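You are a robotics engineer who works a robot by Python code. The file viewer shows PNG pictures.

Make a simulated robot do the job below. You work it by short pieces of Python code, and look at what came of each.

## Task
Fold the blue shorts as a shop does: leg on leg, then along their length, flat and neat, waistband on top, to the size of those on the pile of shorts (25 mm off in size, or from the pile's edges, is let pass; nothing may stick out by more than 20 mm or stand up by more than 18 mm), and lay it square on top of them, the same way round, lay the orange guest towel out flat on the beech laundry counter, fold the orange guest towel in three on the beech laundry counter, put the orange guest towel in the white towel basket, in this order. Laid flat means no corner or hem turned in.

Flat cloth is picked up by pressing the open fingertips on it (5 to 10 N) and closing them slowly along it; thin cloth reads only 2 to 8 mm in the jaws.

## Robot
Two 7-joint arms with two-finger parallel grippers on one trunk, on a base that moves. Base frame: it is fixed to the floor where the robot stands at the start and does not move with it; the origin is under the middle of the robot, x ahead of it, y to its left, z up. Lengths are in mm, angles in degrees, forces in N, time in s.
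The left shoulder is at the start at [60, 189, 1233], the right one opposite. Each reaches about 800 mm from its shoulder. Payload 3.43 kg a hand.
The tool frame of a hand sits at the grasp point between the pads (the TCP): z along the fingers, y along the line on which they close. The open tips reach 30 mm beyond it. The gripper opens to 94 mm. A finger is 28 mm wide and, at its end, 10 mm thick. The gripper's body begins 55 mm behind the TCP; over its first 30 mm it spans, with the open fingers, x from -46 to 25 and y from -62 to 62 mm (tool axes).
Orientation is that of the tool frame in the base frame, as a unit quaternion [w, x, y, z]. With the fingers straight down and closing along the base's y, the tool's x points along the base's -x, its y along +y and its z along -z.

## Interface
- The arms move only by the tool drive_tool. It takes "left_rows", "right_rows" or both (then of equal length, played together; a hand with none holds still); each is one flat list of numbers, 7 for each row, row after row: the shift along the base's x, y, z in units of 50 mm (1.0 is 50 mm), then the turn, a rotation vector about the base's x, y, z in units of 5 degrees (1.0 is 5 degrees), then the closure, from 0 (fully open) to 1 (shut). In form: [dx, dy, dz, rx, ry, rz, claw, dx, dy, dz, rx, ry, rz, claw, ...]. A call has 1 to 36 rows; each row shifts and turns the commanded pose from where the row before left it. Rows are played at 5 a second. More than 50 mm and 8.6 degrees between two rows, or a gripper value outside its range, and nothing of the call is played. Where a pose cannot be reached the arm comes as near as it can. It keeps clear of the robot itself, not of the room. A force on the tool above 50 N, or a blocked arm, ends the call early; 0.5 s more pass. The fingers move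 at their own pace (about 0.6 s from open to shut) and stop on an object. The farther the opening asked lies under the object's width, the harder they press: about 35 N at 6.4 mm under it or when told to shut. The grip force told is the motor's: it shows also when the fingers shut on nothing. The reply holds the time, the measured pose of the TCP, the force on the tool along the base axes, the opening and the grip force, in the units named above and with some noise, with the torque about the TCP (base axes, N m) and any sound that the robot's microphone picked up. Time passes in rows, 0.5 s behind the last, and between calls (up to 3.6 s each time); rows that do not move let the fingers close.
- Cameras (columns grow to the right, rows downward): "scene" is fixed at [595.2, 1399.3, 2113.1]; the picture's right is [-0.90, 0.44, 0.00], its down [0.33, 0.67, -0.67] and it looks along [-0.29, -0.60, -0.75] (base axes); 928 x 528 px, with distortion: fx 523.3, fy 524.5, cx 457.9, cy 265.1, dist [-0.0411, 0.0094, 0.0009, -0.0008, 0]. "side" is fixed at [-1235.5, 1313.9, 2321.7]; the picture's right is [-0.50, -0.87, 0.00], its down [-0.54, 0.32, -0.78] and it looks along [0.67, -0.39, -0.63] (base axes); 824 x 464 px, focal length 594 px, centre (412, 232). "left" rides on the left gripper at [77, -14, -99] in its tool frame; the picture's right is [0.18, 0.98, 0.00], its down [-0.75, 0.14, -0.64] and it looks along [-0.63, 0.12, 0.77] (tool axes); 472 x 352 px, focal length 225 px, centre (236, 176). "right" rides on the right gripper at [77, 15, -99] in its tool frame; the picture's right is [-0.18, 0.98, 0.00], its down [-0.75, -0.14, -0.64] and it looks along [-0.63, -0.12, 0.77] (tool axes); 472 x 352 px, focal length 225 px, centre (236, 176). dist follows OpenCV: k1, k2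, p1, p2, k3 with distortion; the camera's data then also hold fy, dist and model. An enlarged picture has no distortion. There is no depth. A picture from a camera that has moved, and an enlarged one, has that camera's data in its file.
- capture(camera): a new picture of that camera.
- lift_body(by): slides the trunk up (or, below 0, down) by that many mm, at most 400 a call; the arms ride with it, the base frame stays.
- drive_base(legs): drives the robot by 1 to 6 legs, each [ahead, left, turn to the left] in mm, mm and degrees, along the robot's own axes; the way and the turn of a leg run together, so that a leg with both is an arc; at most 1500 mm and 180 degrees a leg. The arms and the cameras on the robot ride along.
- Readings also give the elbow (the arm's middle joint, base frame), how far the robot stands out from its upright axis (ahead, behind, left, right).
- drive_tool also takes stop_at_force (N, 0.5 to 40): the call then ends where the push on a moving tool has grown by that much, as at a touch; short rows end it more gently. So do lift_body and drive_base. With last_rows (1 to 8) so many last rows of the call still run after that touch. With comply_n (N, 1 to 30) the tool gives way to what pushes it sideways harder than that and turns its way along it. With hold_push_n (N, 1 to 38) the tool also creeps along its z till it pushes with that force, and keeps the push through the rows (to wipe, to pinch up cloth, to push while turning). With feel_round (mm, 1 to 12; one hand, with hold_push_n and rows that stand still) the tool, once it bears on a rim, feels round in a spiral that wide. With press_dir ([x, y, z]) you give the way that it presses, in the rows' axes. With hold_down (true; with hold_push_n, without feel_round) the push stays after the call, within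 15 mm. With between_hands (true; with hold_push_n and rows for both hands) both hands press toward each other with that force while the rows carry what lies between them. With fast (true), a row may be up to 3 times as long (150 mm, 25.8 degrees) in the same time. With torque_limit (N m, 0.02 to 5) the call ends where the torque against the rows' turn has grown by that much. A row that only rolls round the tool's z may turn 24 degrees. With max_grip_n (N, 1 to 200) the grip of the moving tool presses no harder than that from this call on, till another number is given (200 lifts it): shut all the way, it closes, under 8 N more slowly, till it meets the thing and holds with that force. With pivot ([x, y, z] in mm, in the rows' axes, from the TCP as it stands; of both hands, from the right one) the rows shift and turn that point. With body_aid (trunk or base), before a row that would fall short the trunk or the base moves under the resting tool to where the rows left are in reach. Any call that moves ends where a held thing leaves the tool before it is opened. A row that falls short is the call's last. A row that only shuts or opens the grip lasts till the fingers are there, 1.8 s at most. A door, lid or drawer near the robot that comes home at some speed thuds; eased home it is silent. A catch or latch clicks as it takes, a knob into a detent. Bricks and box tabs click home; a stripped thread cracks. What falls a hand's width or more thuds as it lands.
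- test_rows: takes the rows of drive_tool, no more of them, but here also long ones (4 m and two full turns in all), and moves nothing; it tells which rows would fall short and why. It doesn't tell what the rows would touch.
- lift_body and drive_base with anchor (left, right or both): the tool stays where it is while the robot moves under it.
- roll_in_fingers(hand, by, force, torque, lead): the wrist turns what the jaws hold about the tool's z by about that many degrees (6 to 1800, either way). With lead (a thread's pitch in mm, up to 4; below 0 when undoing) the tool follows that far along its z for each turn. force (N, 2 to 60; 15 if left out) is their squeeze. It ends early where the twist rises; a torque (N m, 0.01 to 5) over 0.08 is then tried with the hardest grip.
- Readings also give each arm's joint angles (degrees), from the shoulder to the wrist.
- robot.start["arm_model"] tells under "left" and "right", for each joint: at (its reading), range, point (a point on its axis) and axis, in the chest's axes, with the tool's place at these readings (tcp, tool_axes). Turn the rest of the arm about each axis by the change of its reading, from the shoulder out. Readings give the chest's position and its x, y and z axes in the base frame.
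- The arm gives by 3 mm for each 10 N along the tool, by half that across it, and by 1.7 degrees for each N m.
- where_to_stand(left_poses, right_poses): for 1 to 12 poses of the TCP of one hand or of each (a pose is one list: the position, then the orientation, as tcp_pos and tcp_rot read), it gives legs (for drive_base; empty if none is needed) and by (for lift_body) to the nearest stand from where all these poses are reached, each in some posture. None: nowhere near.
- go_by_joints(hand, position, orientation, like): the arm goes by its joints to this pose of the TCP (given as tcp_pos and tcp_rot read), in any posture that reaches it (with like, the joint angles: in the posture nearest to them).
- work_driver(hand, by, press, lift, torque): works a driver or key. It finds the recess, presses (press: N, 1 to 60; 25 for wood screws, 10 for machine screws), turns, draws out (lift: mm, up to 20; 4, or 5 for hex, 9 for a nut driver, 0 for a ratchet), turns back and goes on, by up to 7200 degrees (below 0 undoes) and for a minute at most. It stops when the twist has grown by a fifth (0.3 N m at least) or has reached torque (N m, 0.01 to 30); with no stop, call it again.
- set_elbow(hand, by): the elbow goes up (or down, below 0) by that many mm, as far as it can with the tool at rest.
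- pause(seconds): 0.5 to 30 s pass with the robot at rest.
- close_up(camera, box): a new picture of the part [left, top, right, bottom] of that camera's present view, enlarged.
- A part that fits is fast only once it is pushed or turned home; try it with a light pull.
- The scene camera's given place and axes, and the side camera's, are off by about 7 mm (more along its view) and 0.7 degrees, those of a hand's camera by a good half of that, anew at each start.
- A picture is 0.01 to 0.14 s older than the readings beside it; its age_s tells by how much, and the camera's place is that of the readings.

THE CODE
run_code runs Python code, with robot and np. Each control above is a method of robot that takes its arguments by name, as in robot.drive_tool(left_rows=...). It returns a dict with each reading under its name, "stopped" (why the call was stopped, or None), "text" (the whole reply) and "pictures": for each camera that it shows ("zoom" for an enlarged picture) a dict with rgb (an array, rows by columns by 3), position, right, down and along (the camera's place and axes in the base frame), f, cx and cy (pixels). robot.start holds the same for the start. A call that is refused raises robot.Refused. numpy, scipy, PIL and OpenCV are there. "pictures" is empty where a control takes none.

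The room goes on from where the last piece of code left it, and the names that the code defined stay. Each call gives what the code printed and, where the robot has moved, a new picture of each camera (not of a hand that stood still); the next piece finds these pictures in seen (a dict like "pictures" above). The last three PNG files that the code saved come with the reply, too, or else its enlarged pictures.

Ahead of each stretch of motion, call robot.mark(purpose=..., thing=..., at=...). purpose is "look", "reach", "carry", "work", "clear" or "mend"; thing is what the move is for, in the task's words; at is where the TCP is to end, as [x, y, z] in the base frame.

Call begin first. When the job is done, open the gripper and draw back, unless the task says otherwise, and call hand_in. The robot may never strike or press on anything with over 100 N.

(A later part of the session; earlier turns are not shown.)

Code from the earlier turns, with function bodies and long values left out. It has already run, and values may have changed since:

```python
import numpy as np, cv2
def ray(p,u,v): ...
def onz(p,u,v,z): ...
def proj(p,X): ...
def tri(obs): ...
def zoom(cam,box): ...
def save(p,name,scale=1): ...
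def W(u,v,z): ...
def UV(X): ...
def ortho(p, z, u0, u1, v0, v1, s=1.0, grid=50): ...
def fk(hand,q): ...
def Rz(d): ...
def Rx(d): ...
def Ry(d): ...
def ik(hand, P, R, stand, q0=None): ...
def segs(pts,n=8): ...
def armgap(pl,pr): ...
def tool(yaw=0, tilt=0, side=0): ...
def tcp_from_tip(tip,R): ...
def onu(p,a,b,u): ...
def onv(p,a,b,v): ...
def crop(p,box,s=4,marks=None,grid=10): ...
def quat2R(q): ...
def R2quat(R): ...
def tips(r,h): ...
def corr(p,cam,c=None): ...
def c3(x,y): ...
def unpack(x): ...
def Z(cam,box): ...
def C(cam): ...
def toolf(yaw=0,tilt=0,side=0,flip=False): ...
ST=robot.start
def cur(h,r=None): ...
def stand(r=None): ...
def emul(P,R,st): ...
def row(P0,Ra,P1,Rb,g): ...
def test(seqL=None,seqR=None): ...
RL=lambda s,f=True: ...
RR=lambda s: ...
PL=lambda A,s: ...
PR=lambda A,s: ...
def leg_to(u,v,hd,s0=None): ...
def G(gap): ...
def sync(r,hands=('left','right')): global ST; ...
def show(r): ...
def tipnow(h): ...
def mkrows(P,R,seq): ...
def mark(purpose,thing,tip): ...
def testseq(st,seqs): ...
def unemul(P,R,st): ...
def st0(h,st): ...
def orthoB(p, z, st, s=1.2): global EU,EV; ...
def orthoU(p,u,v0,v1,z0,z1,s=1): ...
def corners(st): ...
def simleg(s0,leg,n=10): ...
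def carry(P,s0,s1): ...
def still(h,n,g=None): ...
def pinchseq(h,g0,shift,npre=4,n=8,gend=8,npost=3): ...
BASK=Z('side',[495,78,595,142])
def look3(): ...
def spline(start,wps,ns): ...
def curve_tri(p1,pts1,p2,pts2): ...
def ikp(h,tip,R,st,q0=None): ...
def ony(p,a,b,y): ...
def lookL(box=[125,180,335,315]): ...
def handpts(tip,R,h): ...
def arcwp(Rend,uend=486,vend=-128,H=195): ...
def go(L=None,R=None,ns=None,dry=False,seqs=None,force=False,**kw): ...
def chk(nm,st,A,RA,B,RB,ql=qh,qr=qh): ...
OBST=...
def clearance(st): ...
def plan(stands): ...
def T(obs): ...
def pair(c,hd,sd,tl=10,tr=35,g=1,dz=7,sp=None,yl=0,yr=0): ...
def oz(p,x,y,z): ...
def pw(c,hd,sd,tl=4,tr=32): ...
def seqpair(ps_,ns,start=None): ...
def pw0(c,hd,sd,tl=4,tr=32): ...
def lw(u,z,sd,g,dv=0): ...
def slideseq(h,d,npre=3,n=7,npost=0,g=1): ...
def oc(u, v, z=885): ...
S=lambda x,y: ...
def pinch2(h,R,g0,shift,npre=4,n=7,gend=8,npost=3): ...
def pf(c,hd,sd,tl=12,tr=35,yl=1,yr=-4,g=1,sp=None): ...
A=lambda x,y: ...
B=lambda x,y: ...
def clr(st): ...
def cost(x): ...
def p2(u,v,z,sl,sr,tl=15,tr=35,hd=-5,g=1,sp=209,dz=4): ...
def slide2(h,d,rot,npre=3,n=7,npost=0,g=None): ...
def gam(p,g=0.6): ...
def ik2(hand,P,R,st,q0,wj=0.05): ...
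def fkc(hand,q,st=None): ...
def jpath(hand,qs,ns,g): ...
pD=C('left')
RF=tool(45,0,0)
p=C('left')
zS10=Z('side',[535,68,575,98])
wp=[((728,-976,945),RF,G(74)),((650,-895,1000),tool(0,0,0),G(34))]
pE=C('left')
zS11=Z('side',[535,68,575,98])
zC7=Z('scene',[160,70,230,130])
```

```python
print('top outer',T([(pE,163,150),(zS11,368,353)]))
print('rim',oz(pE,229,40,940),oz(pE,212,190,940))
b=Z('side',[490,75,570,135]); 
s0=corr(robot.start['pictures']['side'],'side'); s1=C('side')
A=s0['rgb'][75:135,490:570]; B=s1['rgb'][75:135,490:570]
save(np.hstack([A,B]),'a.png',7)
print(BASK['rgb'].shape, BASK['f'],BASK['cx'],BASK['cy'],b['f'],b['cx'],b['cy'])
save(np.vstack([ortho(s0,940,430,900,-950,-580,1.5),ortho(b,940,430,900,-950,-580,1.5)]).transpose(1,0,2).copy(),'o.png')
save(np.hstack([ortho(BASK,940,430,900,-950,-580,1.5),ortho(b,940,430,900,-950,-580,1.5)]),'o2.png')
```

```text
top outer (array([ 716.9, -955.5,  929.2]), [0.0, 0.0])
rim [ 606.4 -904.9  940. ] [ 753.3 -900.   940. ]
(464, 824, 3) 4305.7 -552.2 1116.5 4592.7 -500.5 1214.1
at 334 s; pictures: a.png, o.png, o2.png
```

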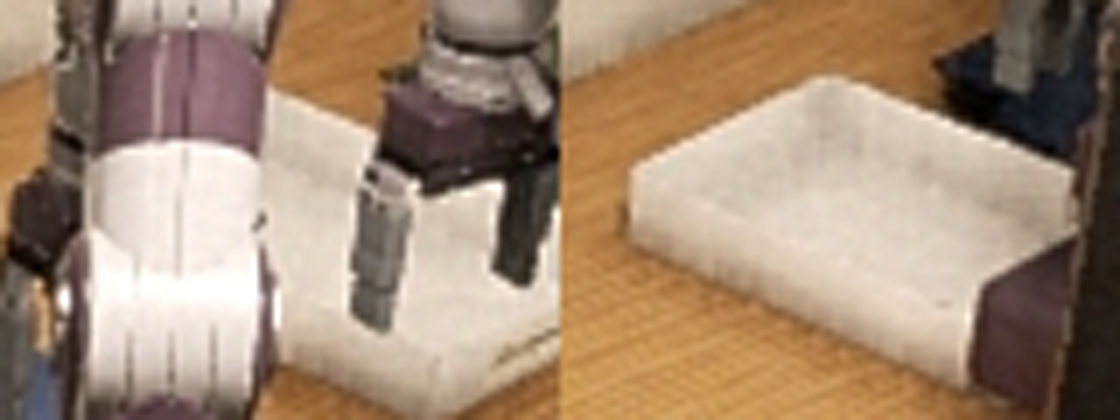

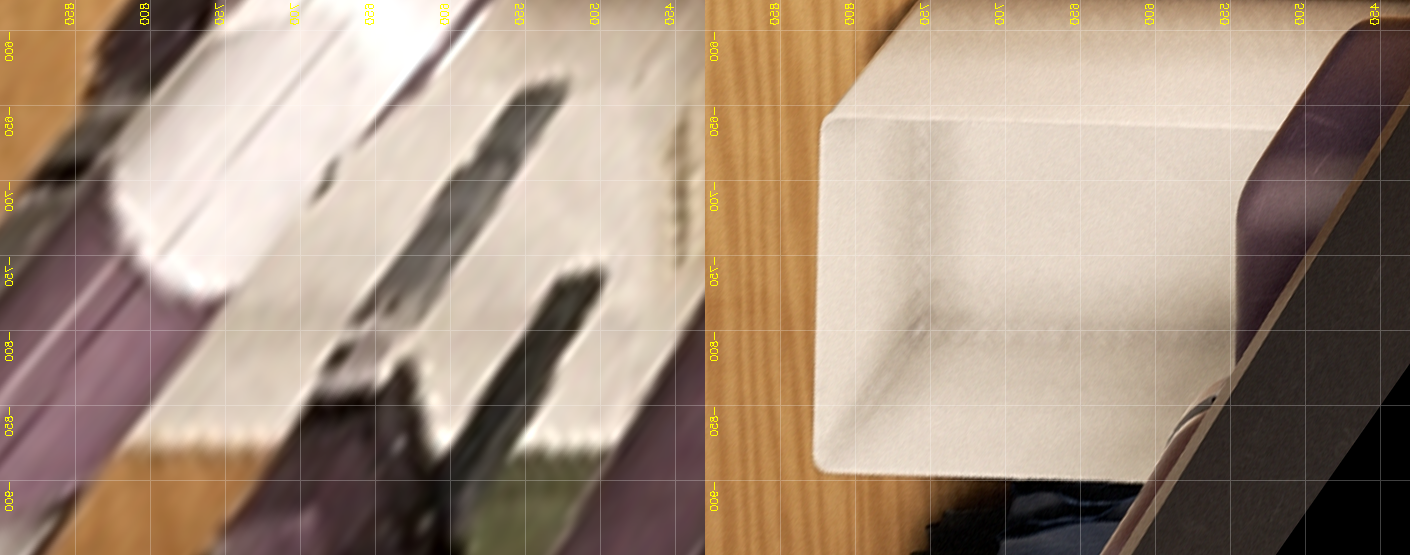

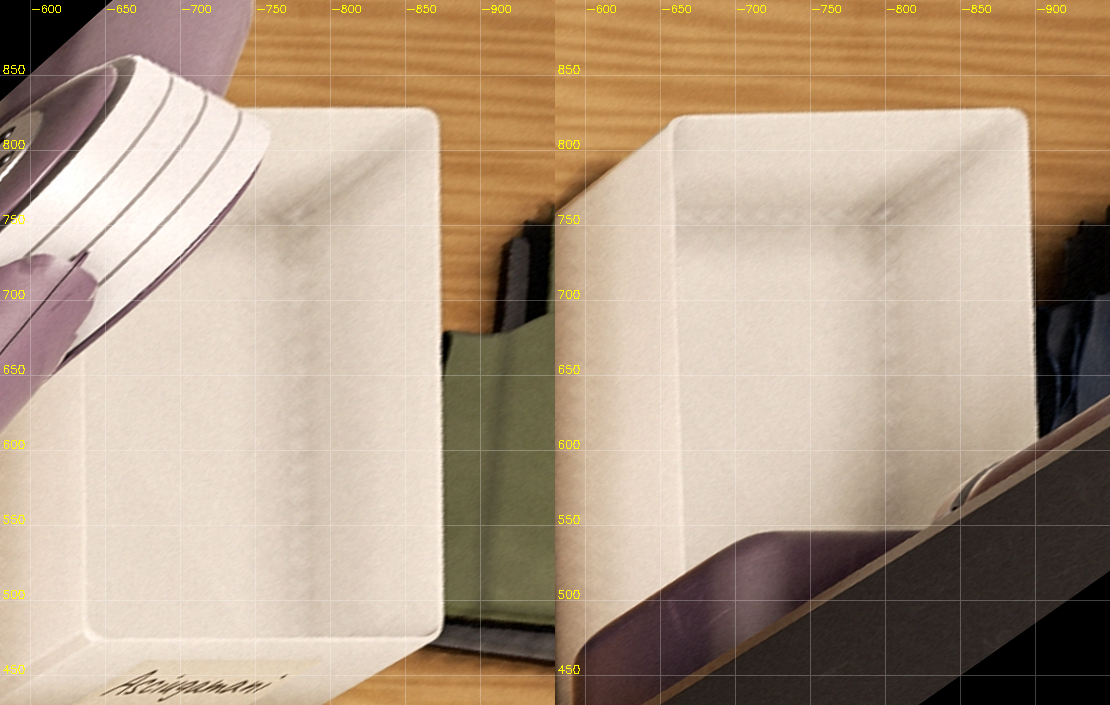

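```python
R00=tool(1,0,0)
mark('mend','white towel basket',(645,-872,958))
wp=[((646,-902,958),R00,G(18)),((645,-902,929),R00,G(16)),((645,-895,928),R00,G(16)),((645,-871,928),R00,G(16)),((645,-875,962),R00,G(20))]
r=go(wp,None,[3,3,2,6,3])
b2=Z('side',[490,75,570,135])
save(np.hstack([ortho(BASK,940,430,900,-950,-580,1.5),ortho(b2,940,430,900,-950,-580,1.5)]),'o2.png')
zS12=Z('side',[535,68,575,98]); zC8=Z('scene',[160,70,230,130]); save(np.vstack([gam(zS12),gam(zC8)[:,:824]]),'s.png')
```

```text
left rows 17 max step 15 mm 0.4 deg
t 337.7 stopped: None stand [ 181.8 -578.1  -89.6 1193.9]
  left tip [ 644.8 -874.8  961.7] z [-0.01, 0.0, -1.0] y [-0.02, 1.0, 0.0] gap 18.3 F [0.1 0.1 0.2] q [49.0, 24.0, 23.0, 105.0, 0.0, 28.0, 41.0]
  right tip [  170.7 -1084.9  1343.9] z [0.34, -0.92, -0.21] y [0.94, 0.35, -0.01] gap 60.1 F [-4.1  2.8 -1.5] q [-23.0, -6.0, 2.0, 127.0, 7.0, -21.0, -7.0]
   left joints allow a turn about the tool's z of: [210.0, -130.0] | stops so far: 1
at 338 s; pictures: scene, left, side, o2.png, s.png
```

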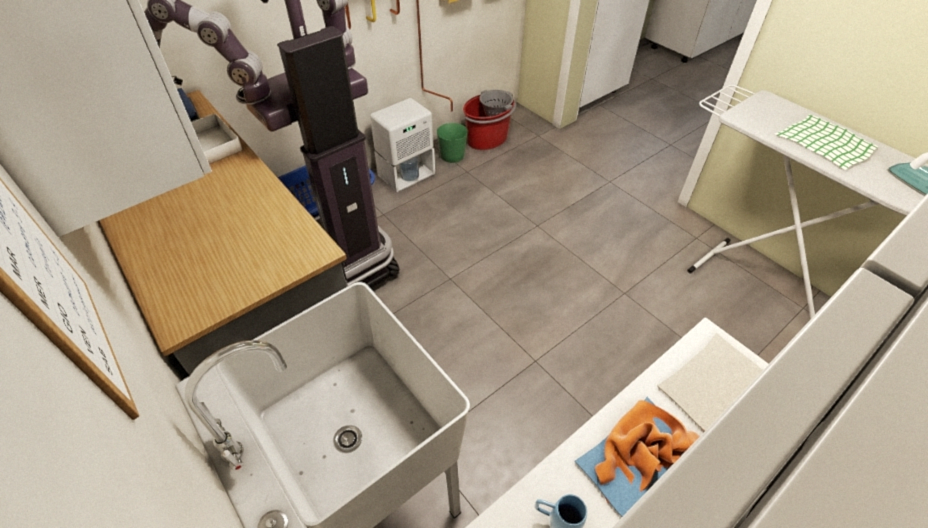

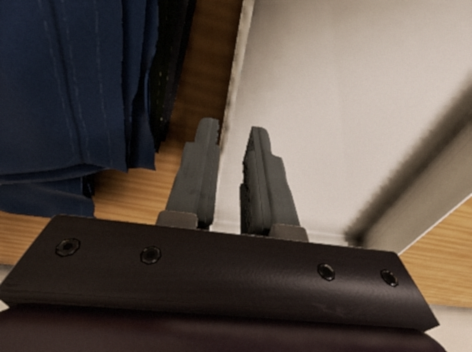

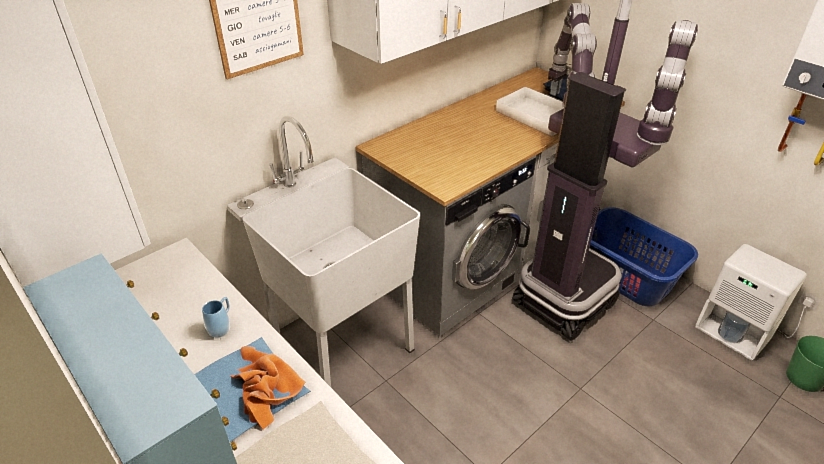

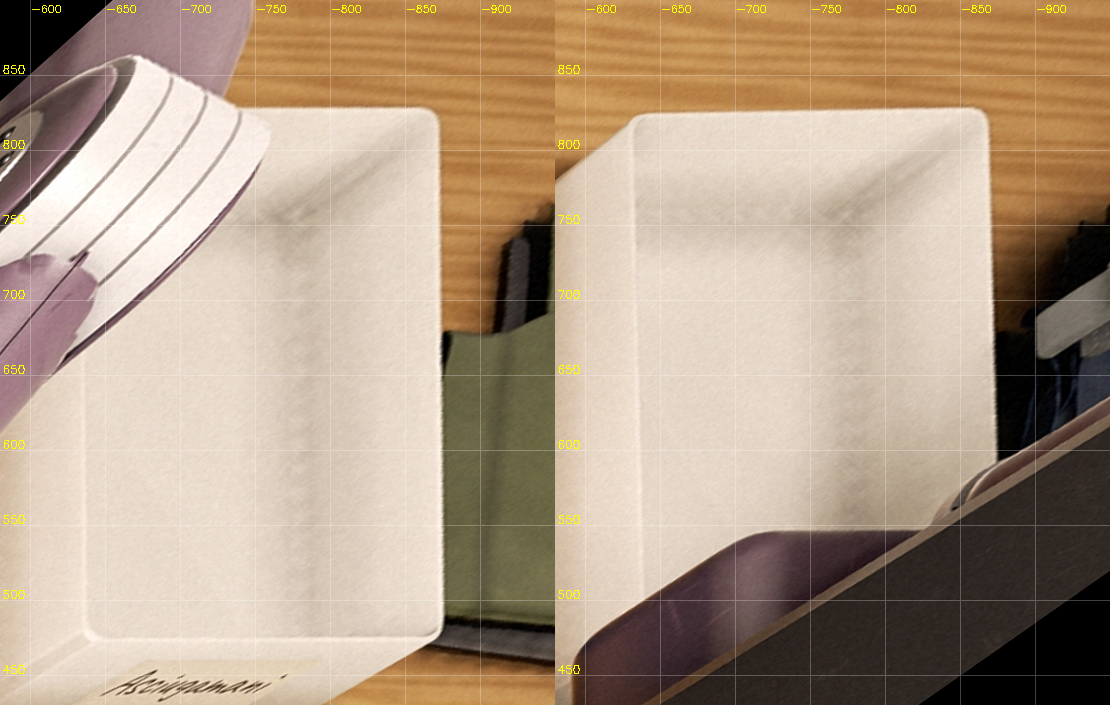

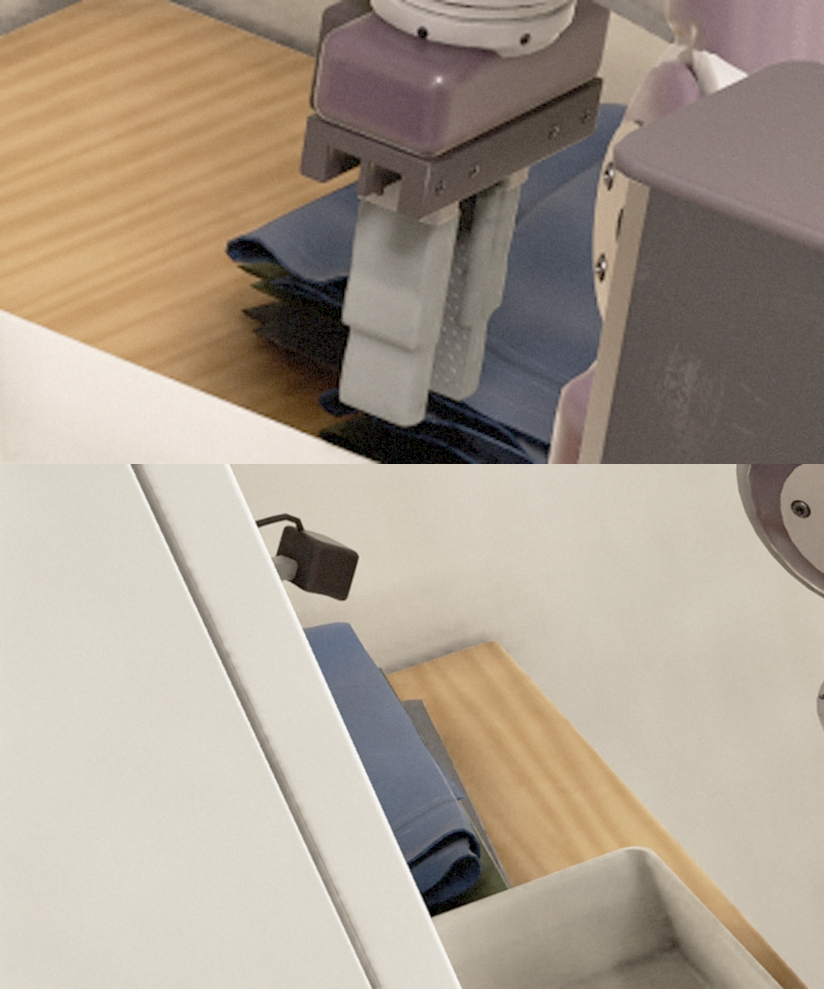

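```python
for px in [(368,353),(420,378),(470,412),(510,432),(548,455)]:
    a=onv(zS11,*px,-954); print('side top edge',a.round())
for px in [(420,393),(440,372),(455,365),(470,372),(480,392)]:
    print('scene top edge',onv(zC8,*px,-948).round())
print(T([(pE,126,177),(zS11,362,278)]))
zz=Z('left',[60,0,200,180]); save(gam(zz),'l.png',2)
```

```text
side top edge [ 716. -954.  930.]
side top edge [ 694. -954.  929.]
side top edge [ 672. -954.  924.]
side top edge [ 655. -954.  923.]
side top edge [ 639. -954.  921.]
scene top edge [ 564. -948.  925.]
scene top edge [ 551. -948.  932.]
scene top edge [ 544. -948.  933.]
scene top edge [ 538. -948.  927.]
scene top edge [ 538. -948.  915.]
(array([ 752.5, -994.4,  934.8]), [3.2, 3.2])
at 338 s; pictures: l.png
```

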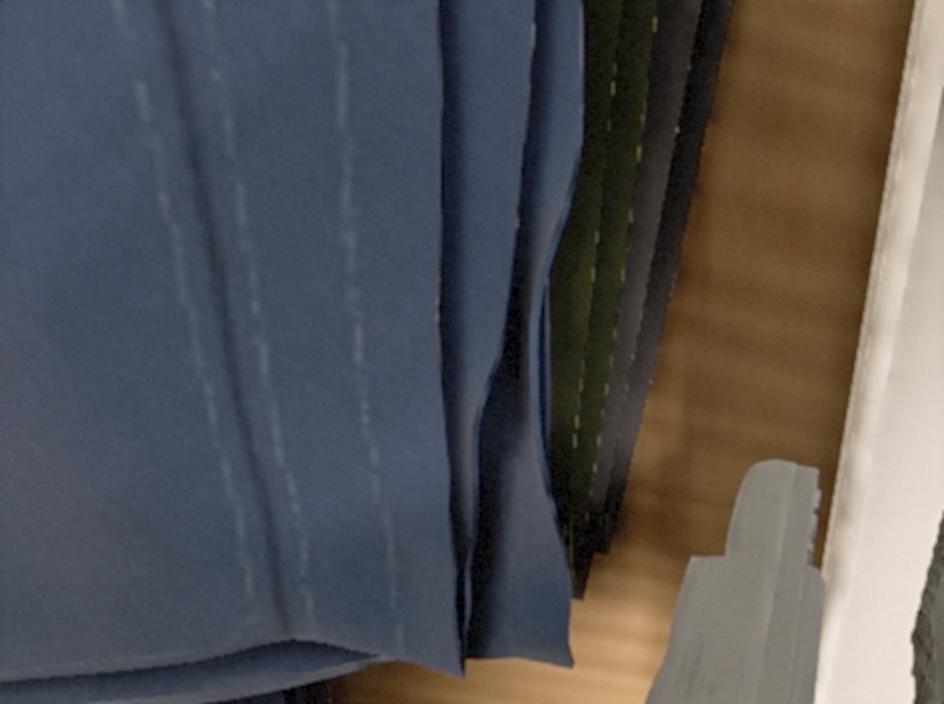

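```python
RG=tool(-4,0,0)
mark('work','blue shorts',(547,-956,941))
r=go([((590,-915,978),tool(-2,0,0),G(8)),((548,-955,950),RG,1.0),((546,-956,913),RG,1.0)],None,[4,3,4])
r=go(seqs={'left':still('left',6)},hold_push_n=10,press_dir=[0,0,-1])
zS13=Z('side',[535,68,575,98]); zC9=Z('scene',[160,70,230,130]); save(np.vstack([gam(zS13),gam(zC9)[:,:824]]),'s.png')
```

```text
left rows 11 max step 26 mm 0.8 deg
t 340.2 stopped: None stand [ 181.8 -578.1  -89.6 1193.9]
  left tip [ 546.1 -956.7  913.9] z [0.01, 0.0, -1.0] y [0.07, 1.0, 0.0] gap 0.0 F [0.2 0.7 2.8] q [29.0, 30.0, 26.0, 102.0, -1.0, 21.0, 58.0]
  right tip [  170.1 -1085.3  1343.8] z [0.34, -0.92, -0.21] y [0.94, 0.35, -0.01] gap 60.1 F [-4.   2.8 -1.6] q [-23.0, -6.0, 2.0, 127.0, 7.0, -21.0, -7.0]
   left joints allow a turn about the tool's z of: [230.0, -110.0] | stops so far: 1
left rows 6 max step 0 mm 0.0 deg
t 341.5 stopped: None stand [ 181.9 -578.2  -89.6 1194.3]
  left tip [ 546.1 -956.8  912.6] z [0.01, -0.0, -1.0] y [0.07, 1.0, -0.0] gap 0.0 F [ 0.7  1.5 10.3] q [29.0, 31.0, 27.0, 102.0, -1.0, 21.0, 58.0]
  right tip [  169.5 -1084.4  1344. ] z [0.34, -0.92, -0.21] y [0.94, 0.35, -0.01] gap 60.1 F [-4.   2.7 -1.4] q [-23.0, -6.0, 2.0, 127.0, 7.0, -21.0, -7.0]
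   left joints allow a turn about the tool's z of: [230.0, -110.0] | stops so far: 1
at 342 s; pictures: scene, left, side, s.png
```

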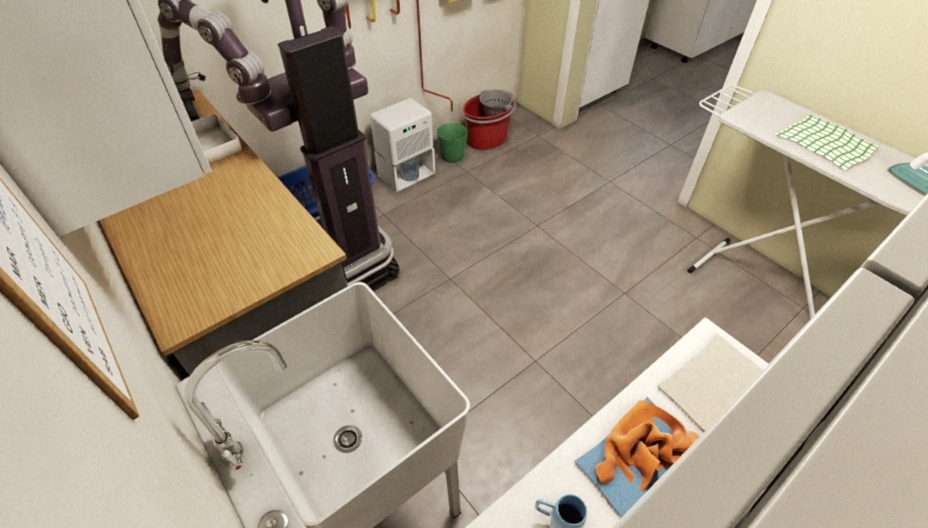

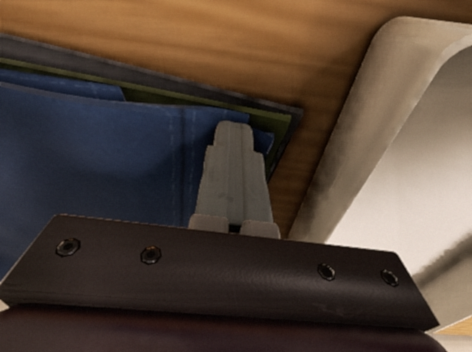

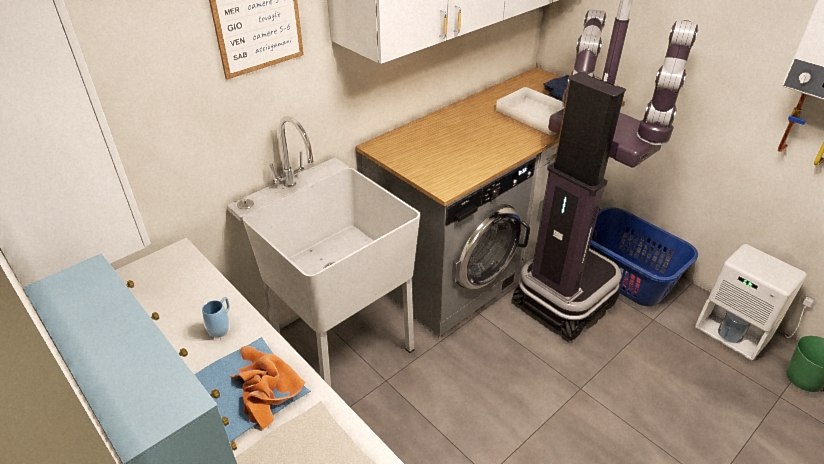

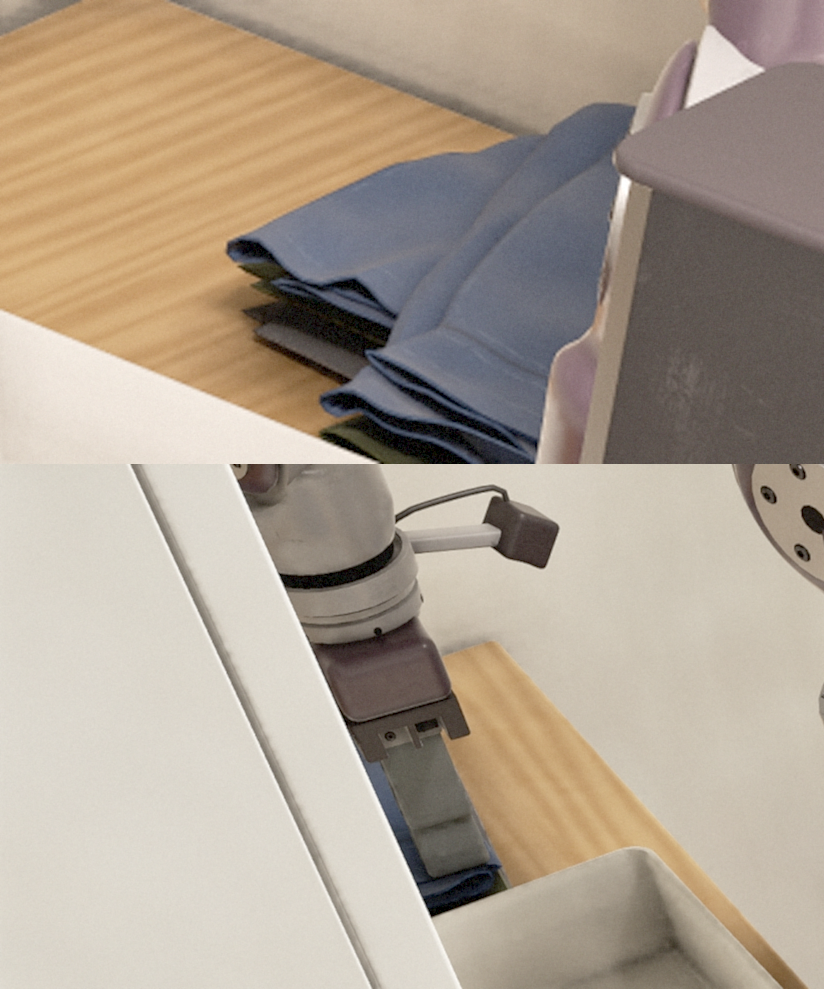

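```python
TC=Z('scene',[560,370,720,528]); save(TC,'c.png')
TS=Z('side',[185,325,335,450]); save(TS,'s.png')
```

```text
at 342 s; pictures: c.png, s.png
```

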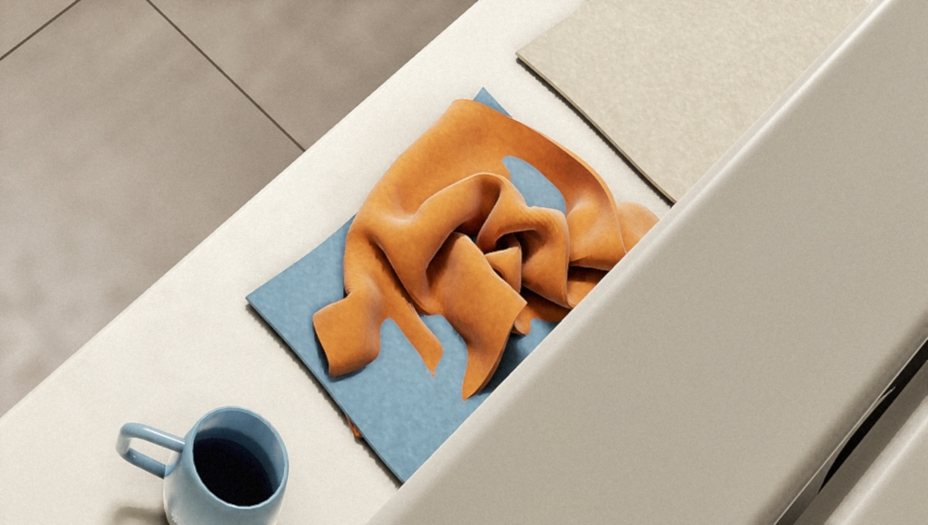

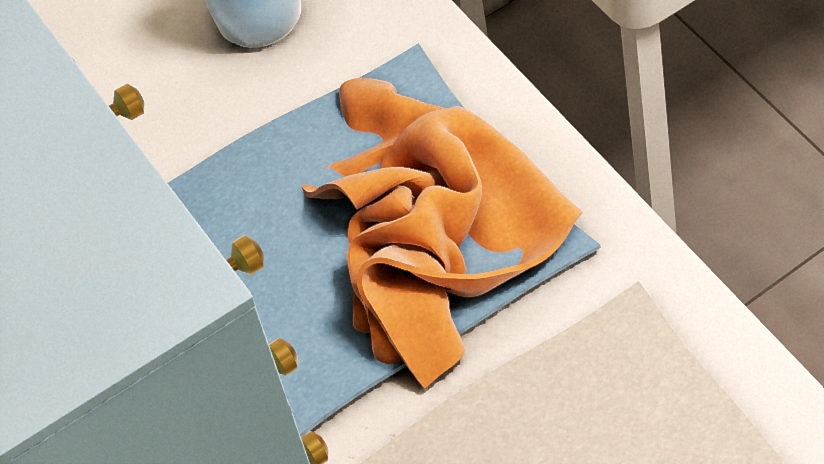

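```python
TC2=Z('scene',[588,395,708,505]); save(TC2,'c.png',1.5)
TS2=Z('side',[225,340,315,435]); save(TS2,'s.png',1.5)
TC3=Z('scene',[590,455,660,515]); save(TC3,'c2.png',1.2)
```

```text
at 342 s; pictures: c.png, s.png, c2.png
```

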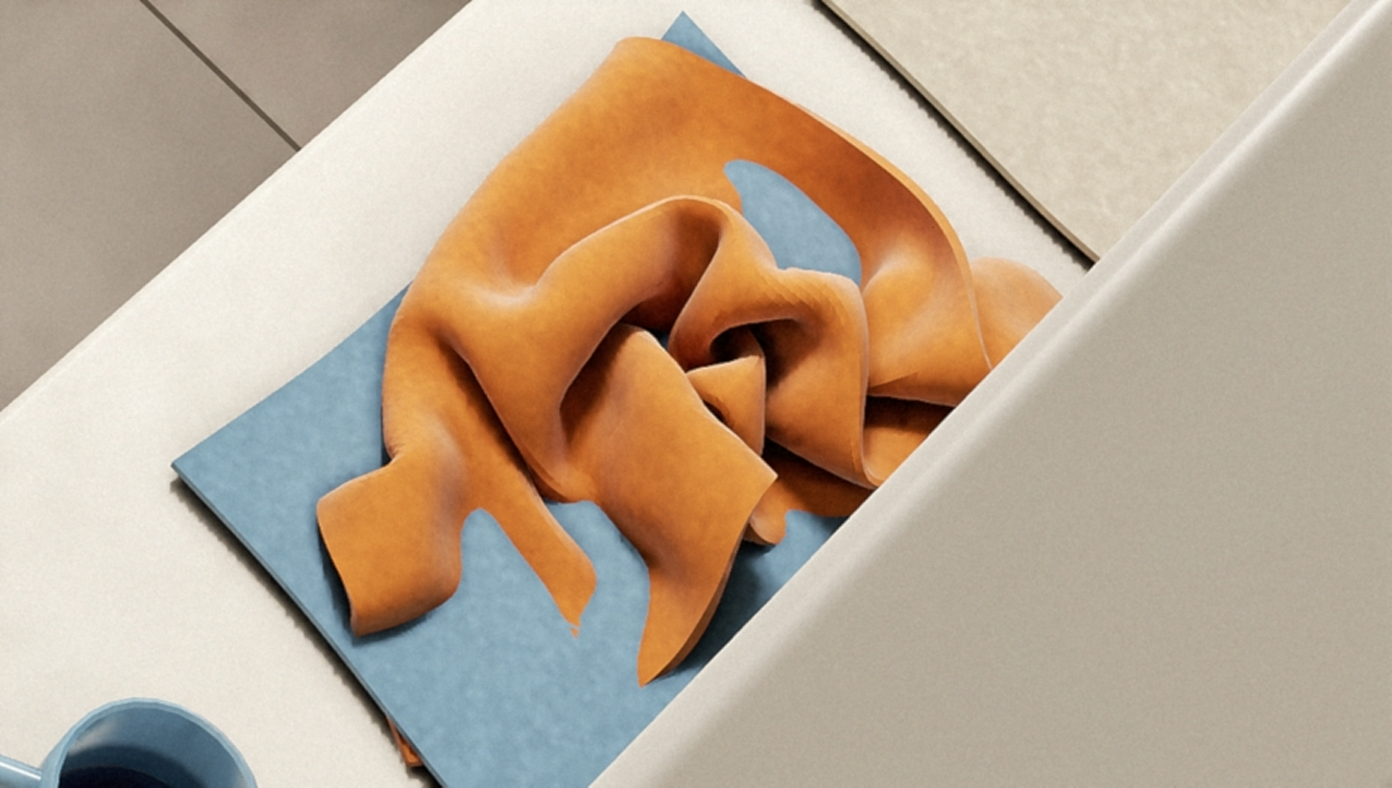

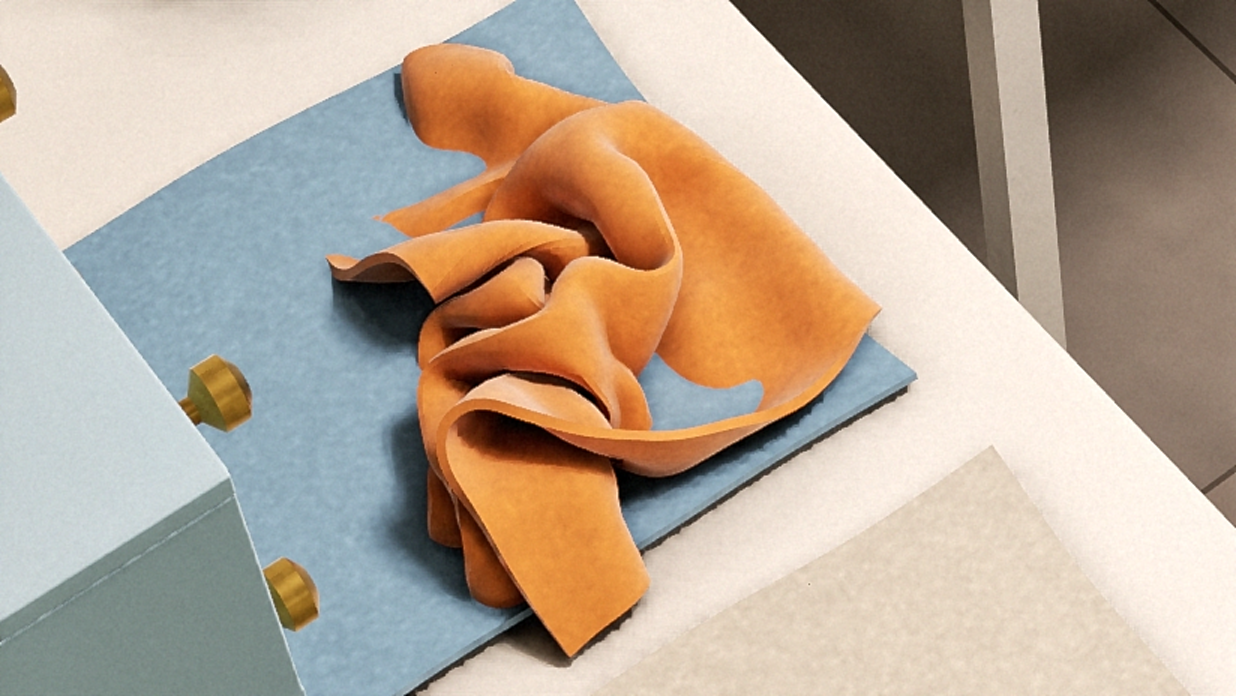

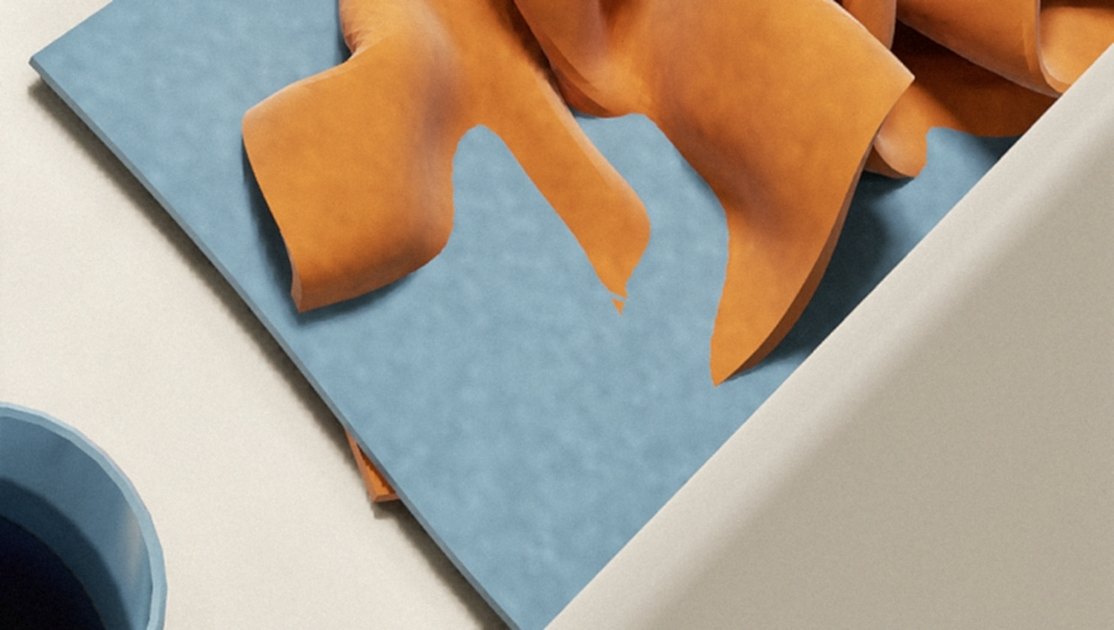

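```python
k=1/1.5
print('mat corner1',T([(TC,247,297),(TS,419,44)]))
print('mat corner2',T([(TC,483,88),(TS,600,246)]))
print('beige corner',T([(TC,517,52),(TS,640,281)]))
print('B fold',T([(TC2,622*k,42*k),(TS2,880*k,310*k)]))
print('D tip',T([(TC2,645*k,685*k),(TS2,330*k,260*k)]))
print('buried tip',T([(TC2,576*k,635*k),(TS2,374*k,217*k)]))
print('E',T([(TC2,355*k,635*k),(TS2,403*k,70*k)]))
print('A fold',T([(TC2,985*k,260*k),(TS2,648*k,590*k)]))
print('arch',T([(TC2,690*k,197*k),(TS2,675*k,235*k)]))
for z in (840,850,860,870,880): print('A',oz(TS2,572*k,657*k,z))
for z in (830,840): 
    print('edge',z,oz(TC,0,415,z),oz(TC,478,0,z),oz(TS,455,0,z),oz(TS,824,385,z))
W1=Z('side',[0,215,440,464]); save(W1,'s.png',1.5)
W2=Z('scene',[470,190,928,528]); save(W2,'c.png',1.5)
```

```text
mat corner1 (array([ 346.5, 1038.3,  839.1]), [2.8, 2.8])
mat corner2 (array([  66.5, 1041.6,  839.3]), [3.3, 3.3])
beige corner (array([  17.6, 1038.1,  840. ]), [2.6, 2.6])
B fold (array([  98.4, 1036. ,  846. ]), [3.6, 3.6])
D tip (array([ 277.6, 1189.2,  837.6]), [3.1, 3.1])
buried tip (array([ 283.6, 1164.5,  839.5]), [3.5, 3.5])
E (array([ 343.3, 1117.1,  841.9]), [2.7, 2.7])
A fold (array([  57.3, 1173.2,  833.8]), [4.5, 4.5])
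arch (array([ 154.1, 1094. ,  889.5]), [1.3, 1.3])
A [  47.8 1216.7  840. ]
A [  41.3 1218.9  850. ]
A [  34.7 1221.2  860. ]
A [  28.2 1223.5  870. ]
A [  21.7 1225.7  880. ]
edge 830 [546.3 980.9 830. ] [ -5.  981.8 830. ] [377.3 987.  830. ] [-146.1  987.8  830. ]
edge 840 [549.  982.9 840. ] [  2.  983.8 840. ] [368.6 990.7 840. ] [-151.3  991.6  840. ]
at 342 s; pictures: s.png, c.png
```

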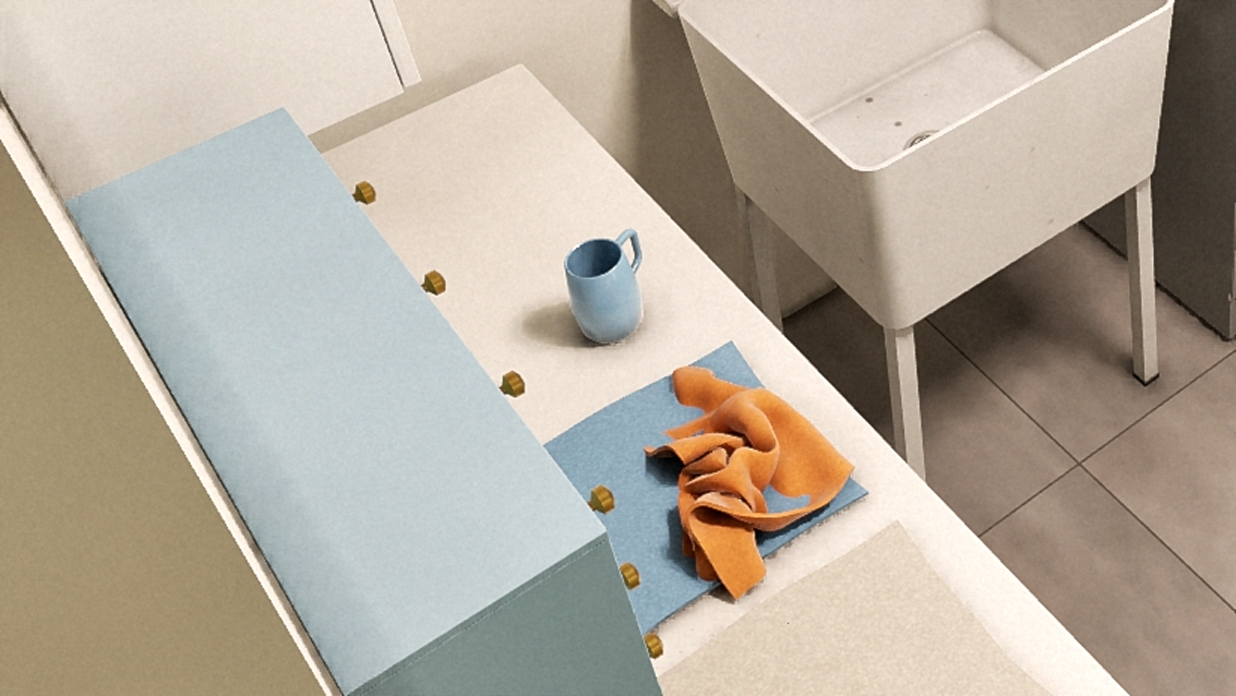

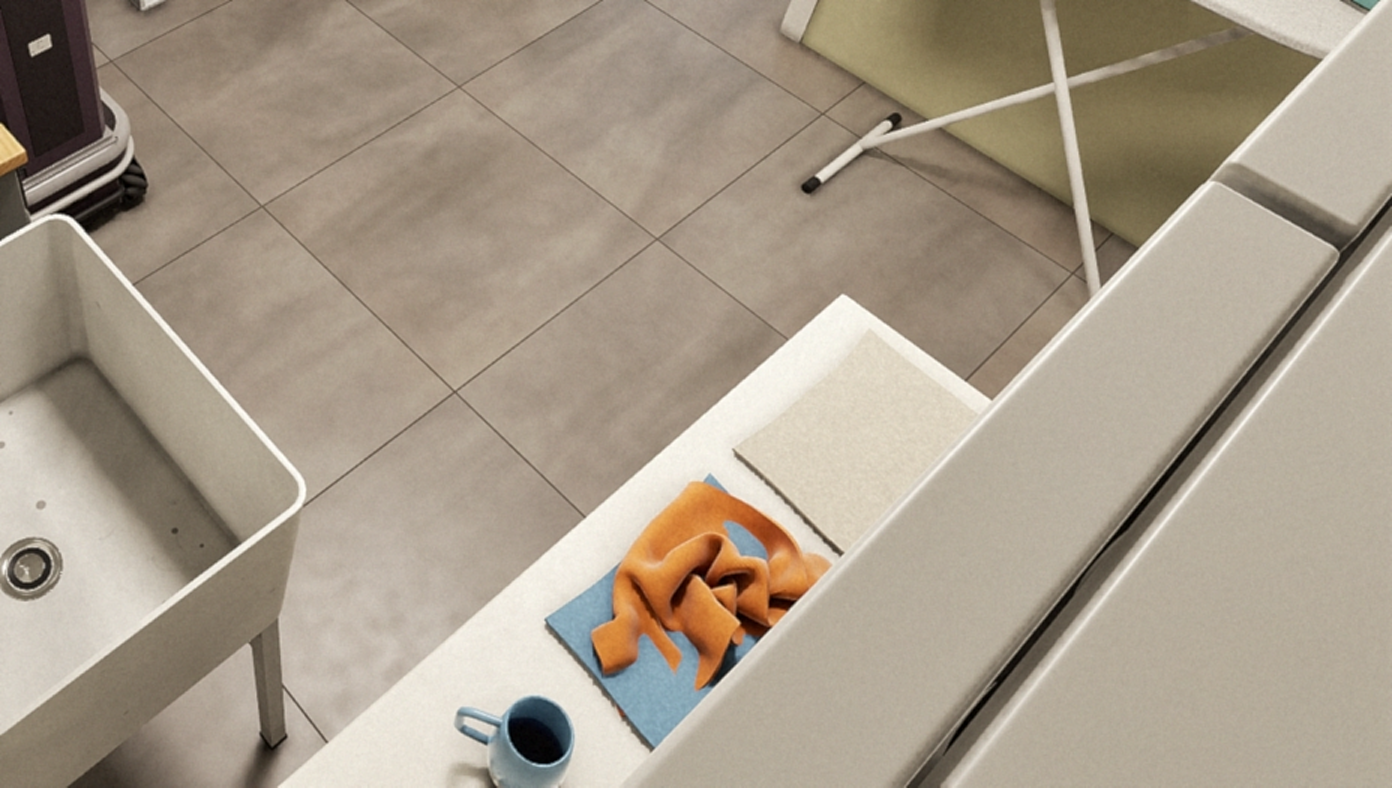

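```python
print(ST['trunk travel left (down, up)'],ST['stands out'])
for z in (1950,2000,2050): print(z,oz(W1,285/1.5,108/1.5,z).round(),oz(W1,605/1.5,535/1.5,z).round(),oz(W2,625/1.5,787/1.5,z).round(),oz(W2,1213/1.5,182/1.5,z).round())
print('knobs',[onv(W1,a/1.5,b/1.5,1215).round().tolist() for a,b in [(365,192),(434,283),(513,383),(602,498),(630,576),(654,645)]])
print('counter corner',oz(W2,843/1.5,294/1.5,830),oz(W1,522/1.5,65/1.5,830))
print('iron foot',oz(W2,808/1.5,187/1.5,0),oz(W2,895/1.5,120/1.5,0))
print('mug',T([(W1,594/1.5,258/1.5),(W2,540/1.5,730/1.5)]))
OBST['white']=(-320,1100,982,1600); OBST['iron']=(-1700,-950,100,1400); OBST['sinkrim']=(470,1100,227,756)
e,qR,pts=ikp('right',np.array([-18,-978,1100.]),tool(-90,20,0),stand(),np.array([0,10,0,120,0,20,0.])); print(e,qR.round())
legs=plan([(116,-470,-84),(10,-150,-30),(60,300,60),(170,560,90)])
```

```text
[-766.0, 224.0] [520.0, 260.0, 420.0, 280.0]
1950 [-409. 1482. 1950.] [-636. 1483. 1950.] [ 822. 1238. 1950.] [ 657. 1238. 1950.]
2000 [-478. 1491. 2000.] [-673. 1492. 2000.] [ 841. 1239. 2000.] [ 726. 1240. 2000.]
2050 [-546. 1500. 2050.] [-711. 1501. 2050.] [ 859. 1241. 2050.] [ 795. 1241. 2050.]
knobs [[1131.0, 1215.0, 624.0], [901.0, 1215.0, 616.0], [657.0, 1215.0, 623.0], [420.0, 1215.0, 622.0], [411.0, 1215.0, 468.0], [406.0, 1215.0, 314.0]]
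counter corner [-295.  983.  830.] [987.  990.8 830. ]
iron foot [-1266.6   579.7     0. ] [-1630.2   583.2     0. ]
mug (array([ 471. , 1124.4,  940.6]), [3.5, 3.5])
1.468084317229332e-13 [  3. -15.  35. 115.   2.  25.  -5.]
[-112.  -60.    6.] ('floorbasket', 12) end ('door2', 88)
[-338.   89.   54.] ('door1', 21) end ('door1', 102)
[183. 468.  90.] ('door1', 25) end ('sinkrim', 124)
[283. -39.  30.] ('sinkrim', 83) end ('leg2', 92)
at 342 s; pictures: none, as the robot has not moved
```

```python
RT=tool(-90,32,0)
e,qR,pts=ikp('right',np.array([-8,-1010,1040.]),RT,stand(),np.array([0,0,20,115,0,20,0.])); print(e,qR.round())
q0=np.array(ST['right_joint angles'],float)
sR=spline(tipnow('right'),[((70,-1065,1190),tool(-80,55,0),G(65)),((-8,-1010,1040),RT,G(70))],[8,8])
t0,R0_,_=tipnow('left')
sL=spline(tipnow('left'),[(t0+[-2,0,32],R0_,1.0),((470,-985,1020),tool(-42,18,0),G(40)),((372,-1010,1040),RT,G(70))],[2,7,7])
q=q0.copy()
for P,R,g in sR[::2]:
    e,q=ik2('right',P,R,stand(),q); print(round(e,1),q.round())
print(go(seqs={'left':sL,'right':sR},dry=True))
```

```text
5.501999853760687e-13 [  1.  -5.  37. 123.  -3.  -7.   2.]
0.0 [-22.  -7.   2. 128.   9. -18.  -8.]
0.0 [-19.  -6.   2. 130.  10. -16.  -8.]
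0.0 [-15.  -5.   3. 134.   5. -15.  -4.]
0.0 [-11.  -2.   4. 136.   1. -15.  -0.]
0.0 [ -8.   1.   4. 138.  -1. -15.   1.]
0.0 [ -5.   4.   5. 140.  -4. -16.   4.]
0.0 [ -2.   9.   6. 142.  -5. -17.   4.]
0.0 [  1.  13.   7. 142.  -4. -16.   3.]
{'left': [18.1, 7.1], 'right': [25.2, 3.1]} every row is in reach
True
at 342 s; pictures: scene, side
```

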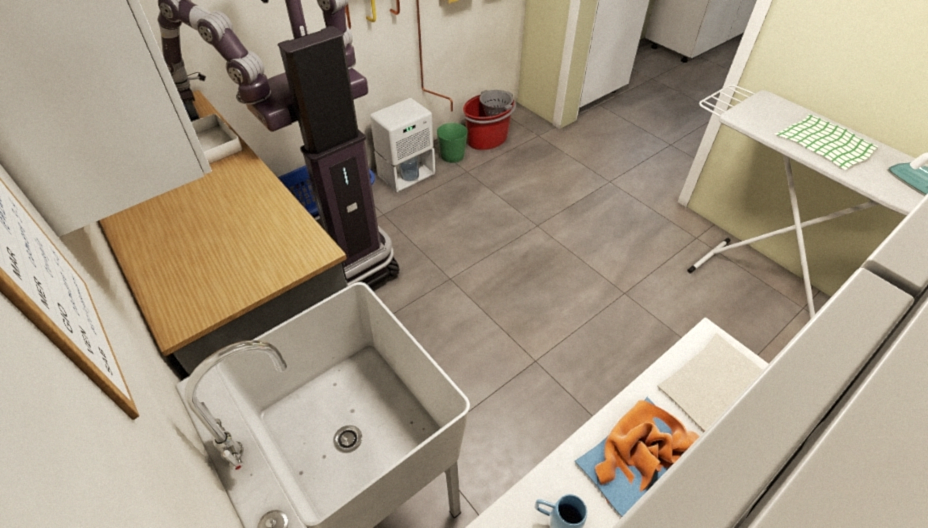

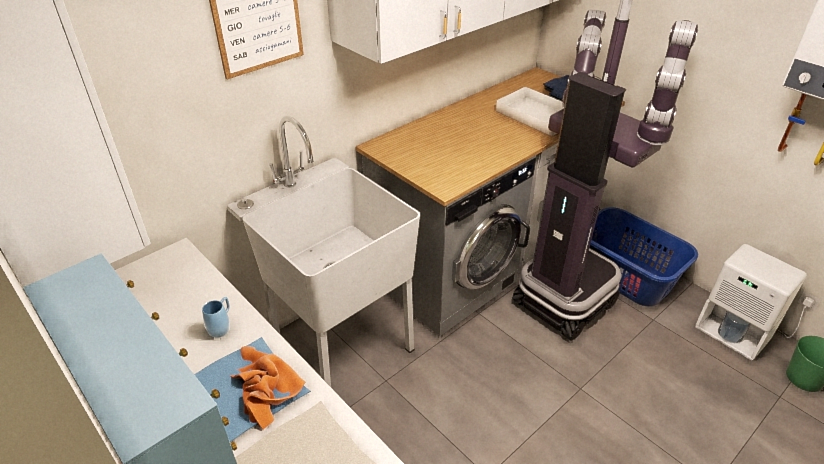

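```python
def jtrace(h,seq,step=2,st=None,q=None):
    q=np.array(ST[h+'_joint angles'],float) if q is None else np.array(q,float)
    for i,(P,R,g) in enumerate(seq):
        e,q=ik2(h,P,R,stand() if st is None else st,q)
        if i%step==step-1 or i==len(seq)-1: print(h,i+1,round(e,1),q.round().astype(int).tolist())
    return q
RTl=tool(-90,16,0)
sL=spline(tipnow('left'),[(t0+[-2,0,32],R0_,1.0),((470,-995,1015),tool(-45,8,0),G(40)),((372,-1020,1030),RTl,G(70))],[2,7,7])
jtrace('left',sL)
print(go(seqs={'left':sL,'right':sR},dry=True))
```

```text
left 2 0.0 [28, 26, 26, 103, -1, 25, 59]
left 4 0.0 [25, 21, 26, 105, -4, 26, 52]
left 6 0.0 [20, 17, 25, 106, -6, 28, 47]
left 8 0.0 [15, 14, 25, 107, -8, 28, 43]
left 10 0.0 [10, 12, 25, 108, -9, 26, 36]
left 12 0.0 [6, 11, 25, 110, -8, 23, 27]
left 14 0.0 [1, 10, 25, 111, -6, 20, 16]
left 16 0.0 [0, 9, 25, 113, 0, 17, 0]
{'left': [18.1, 6.5], 'right': [25.2, 3.1]} every row is in reach
True
at 342 s; pictures: scene, side
```

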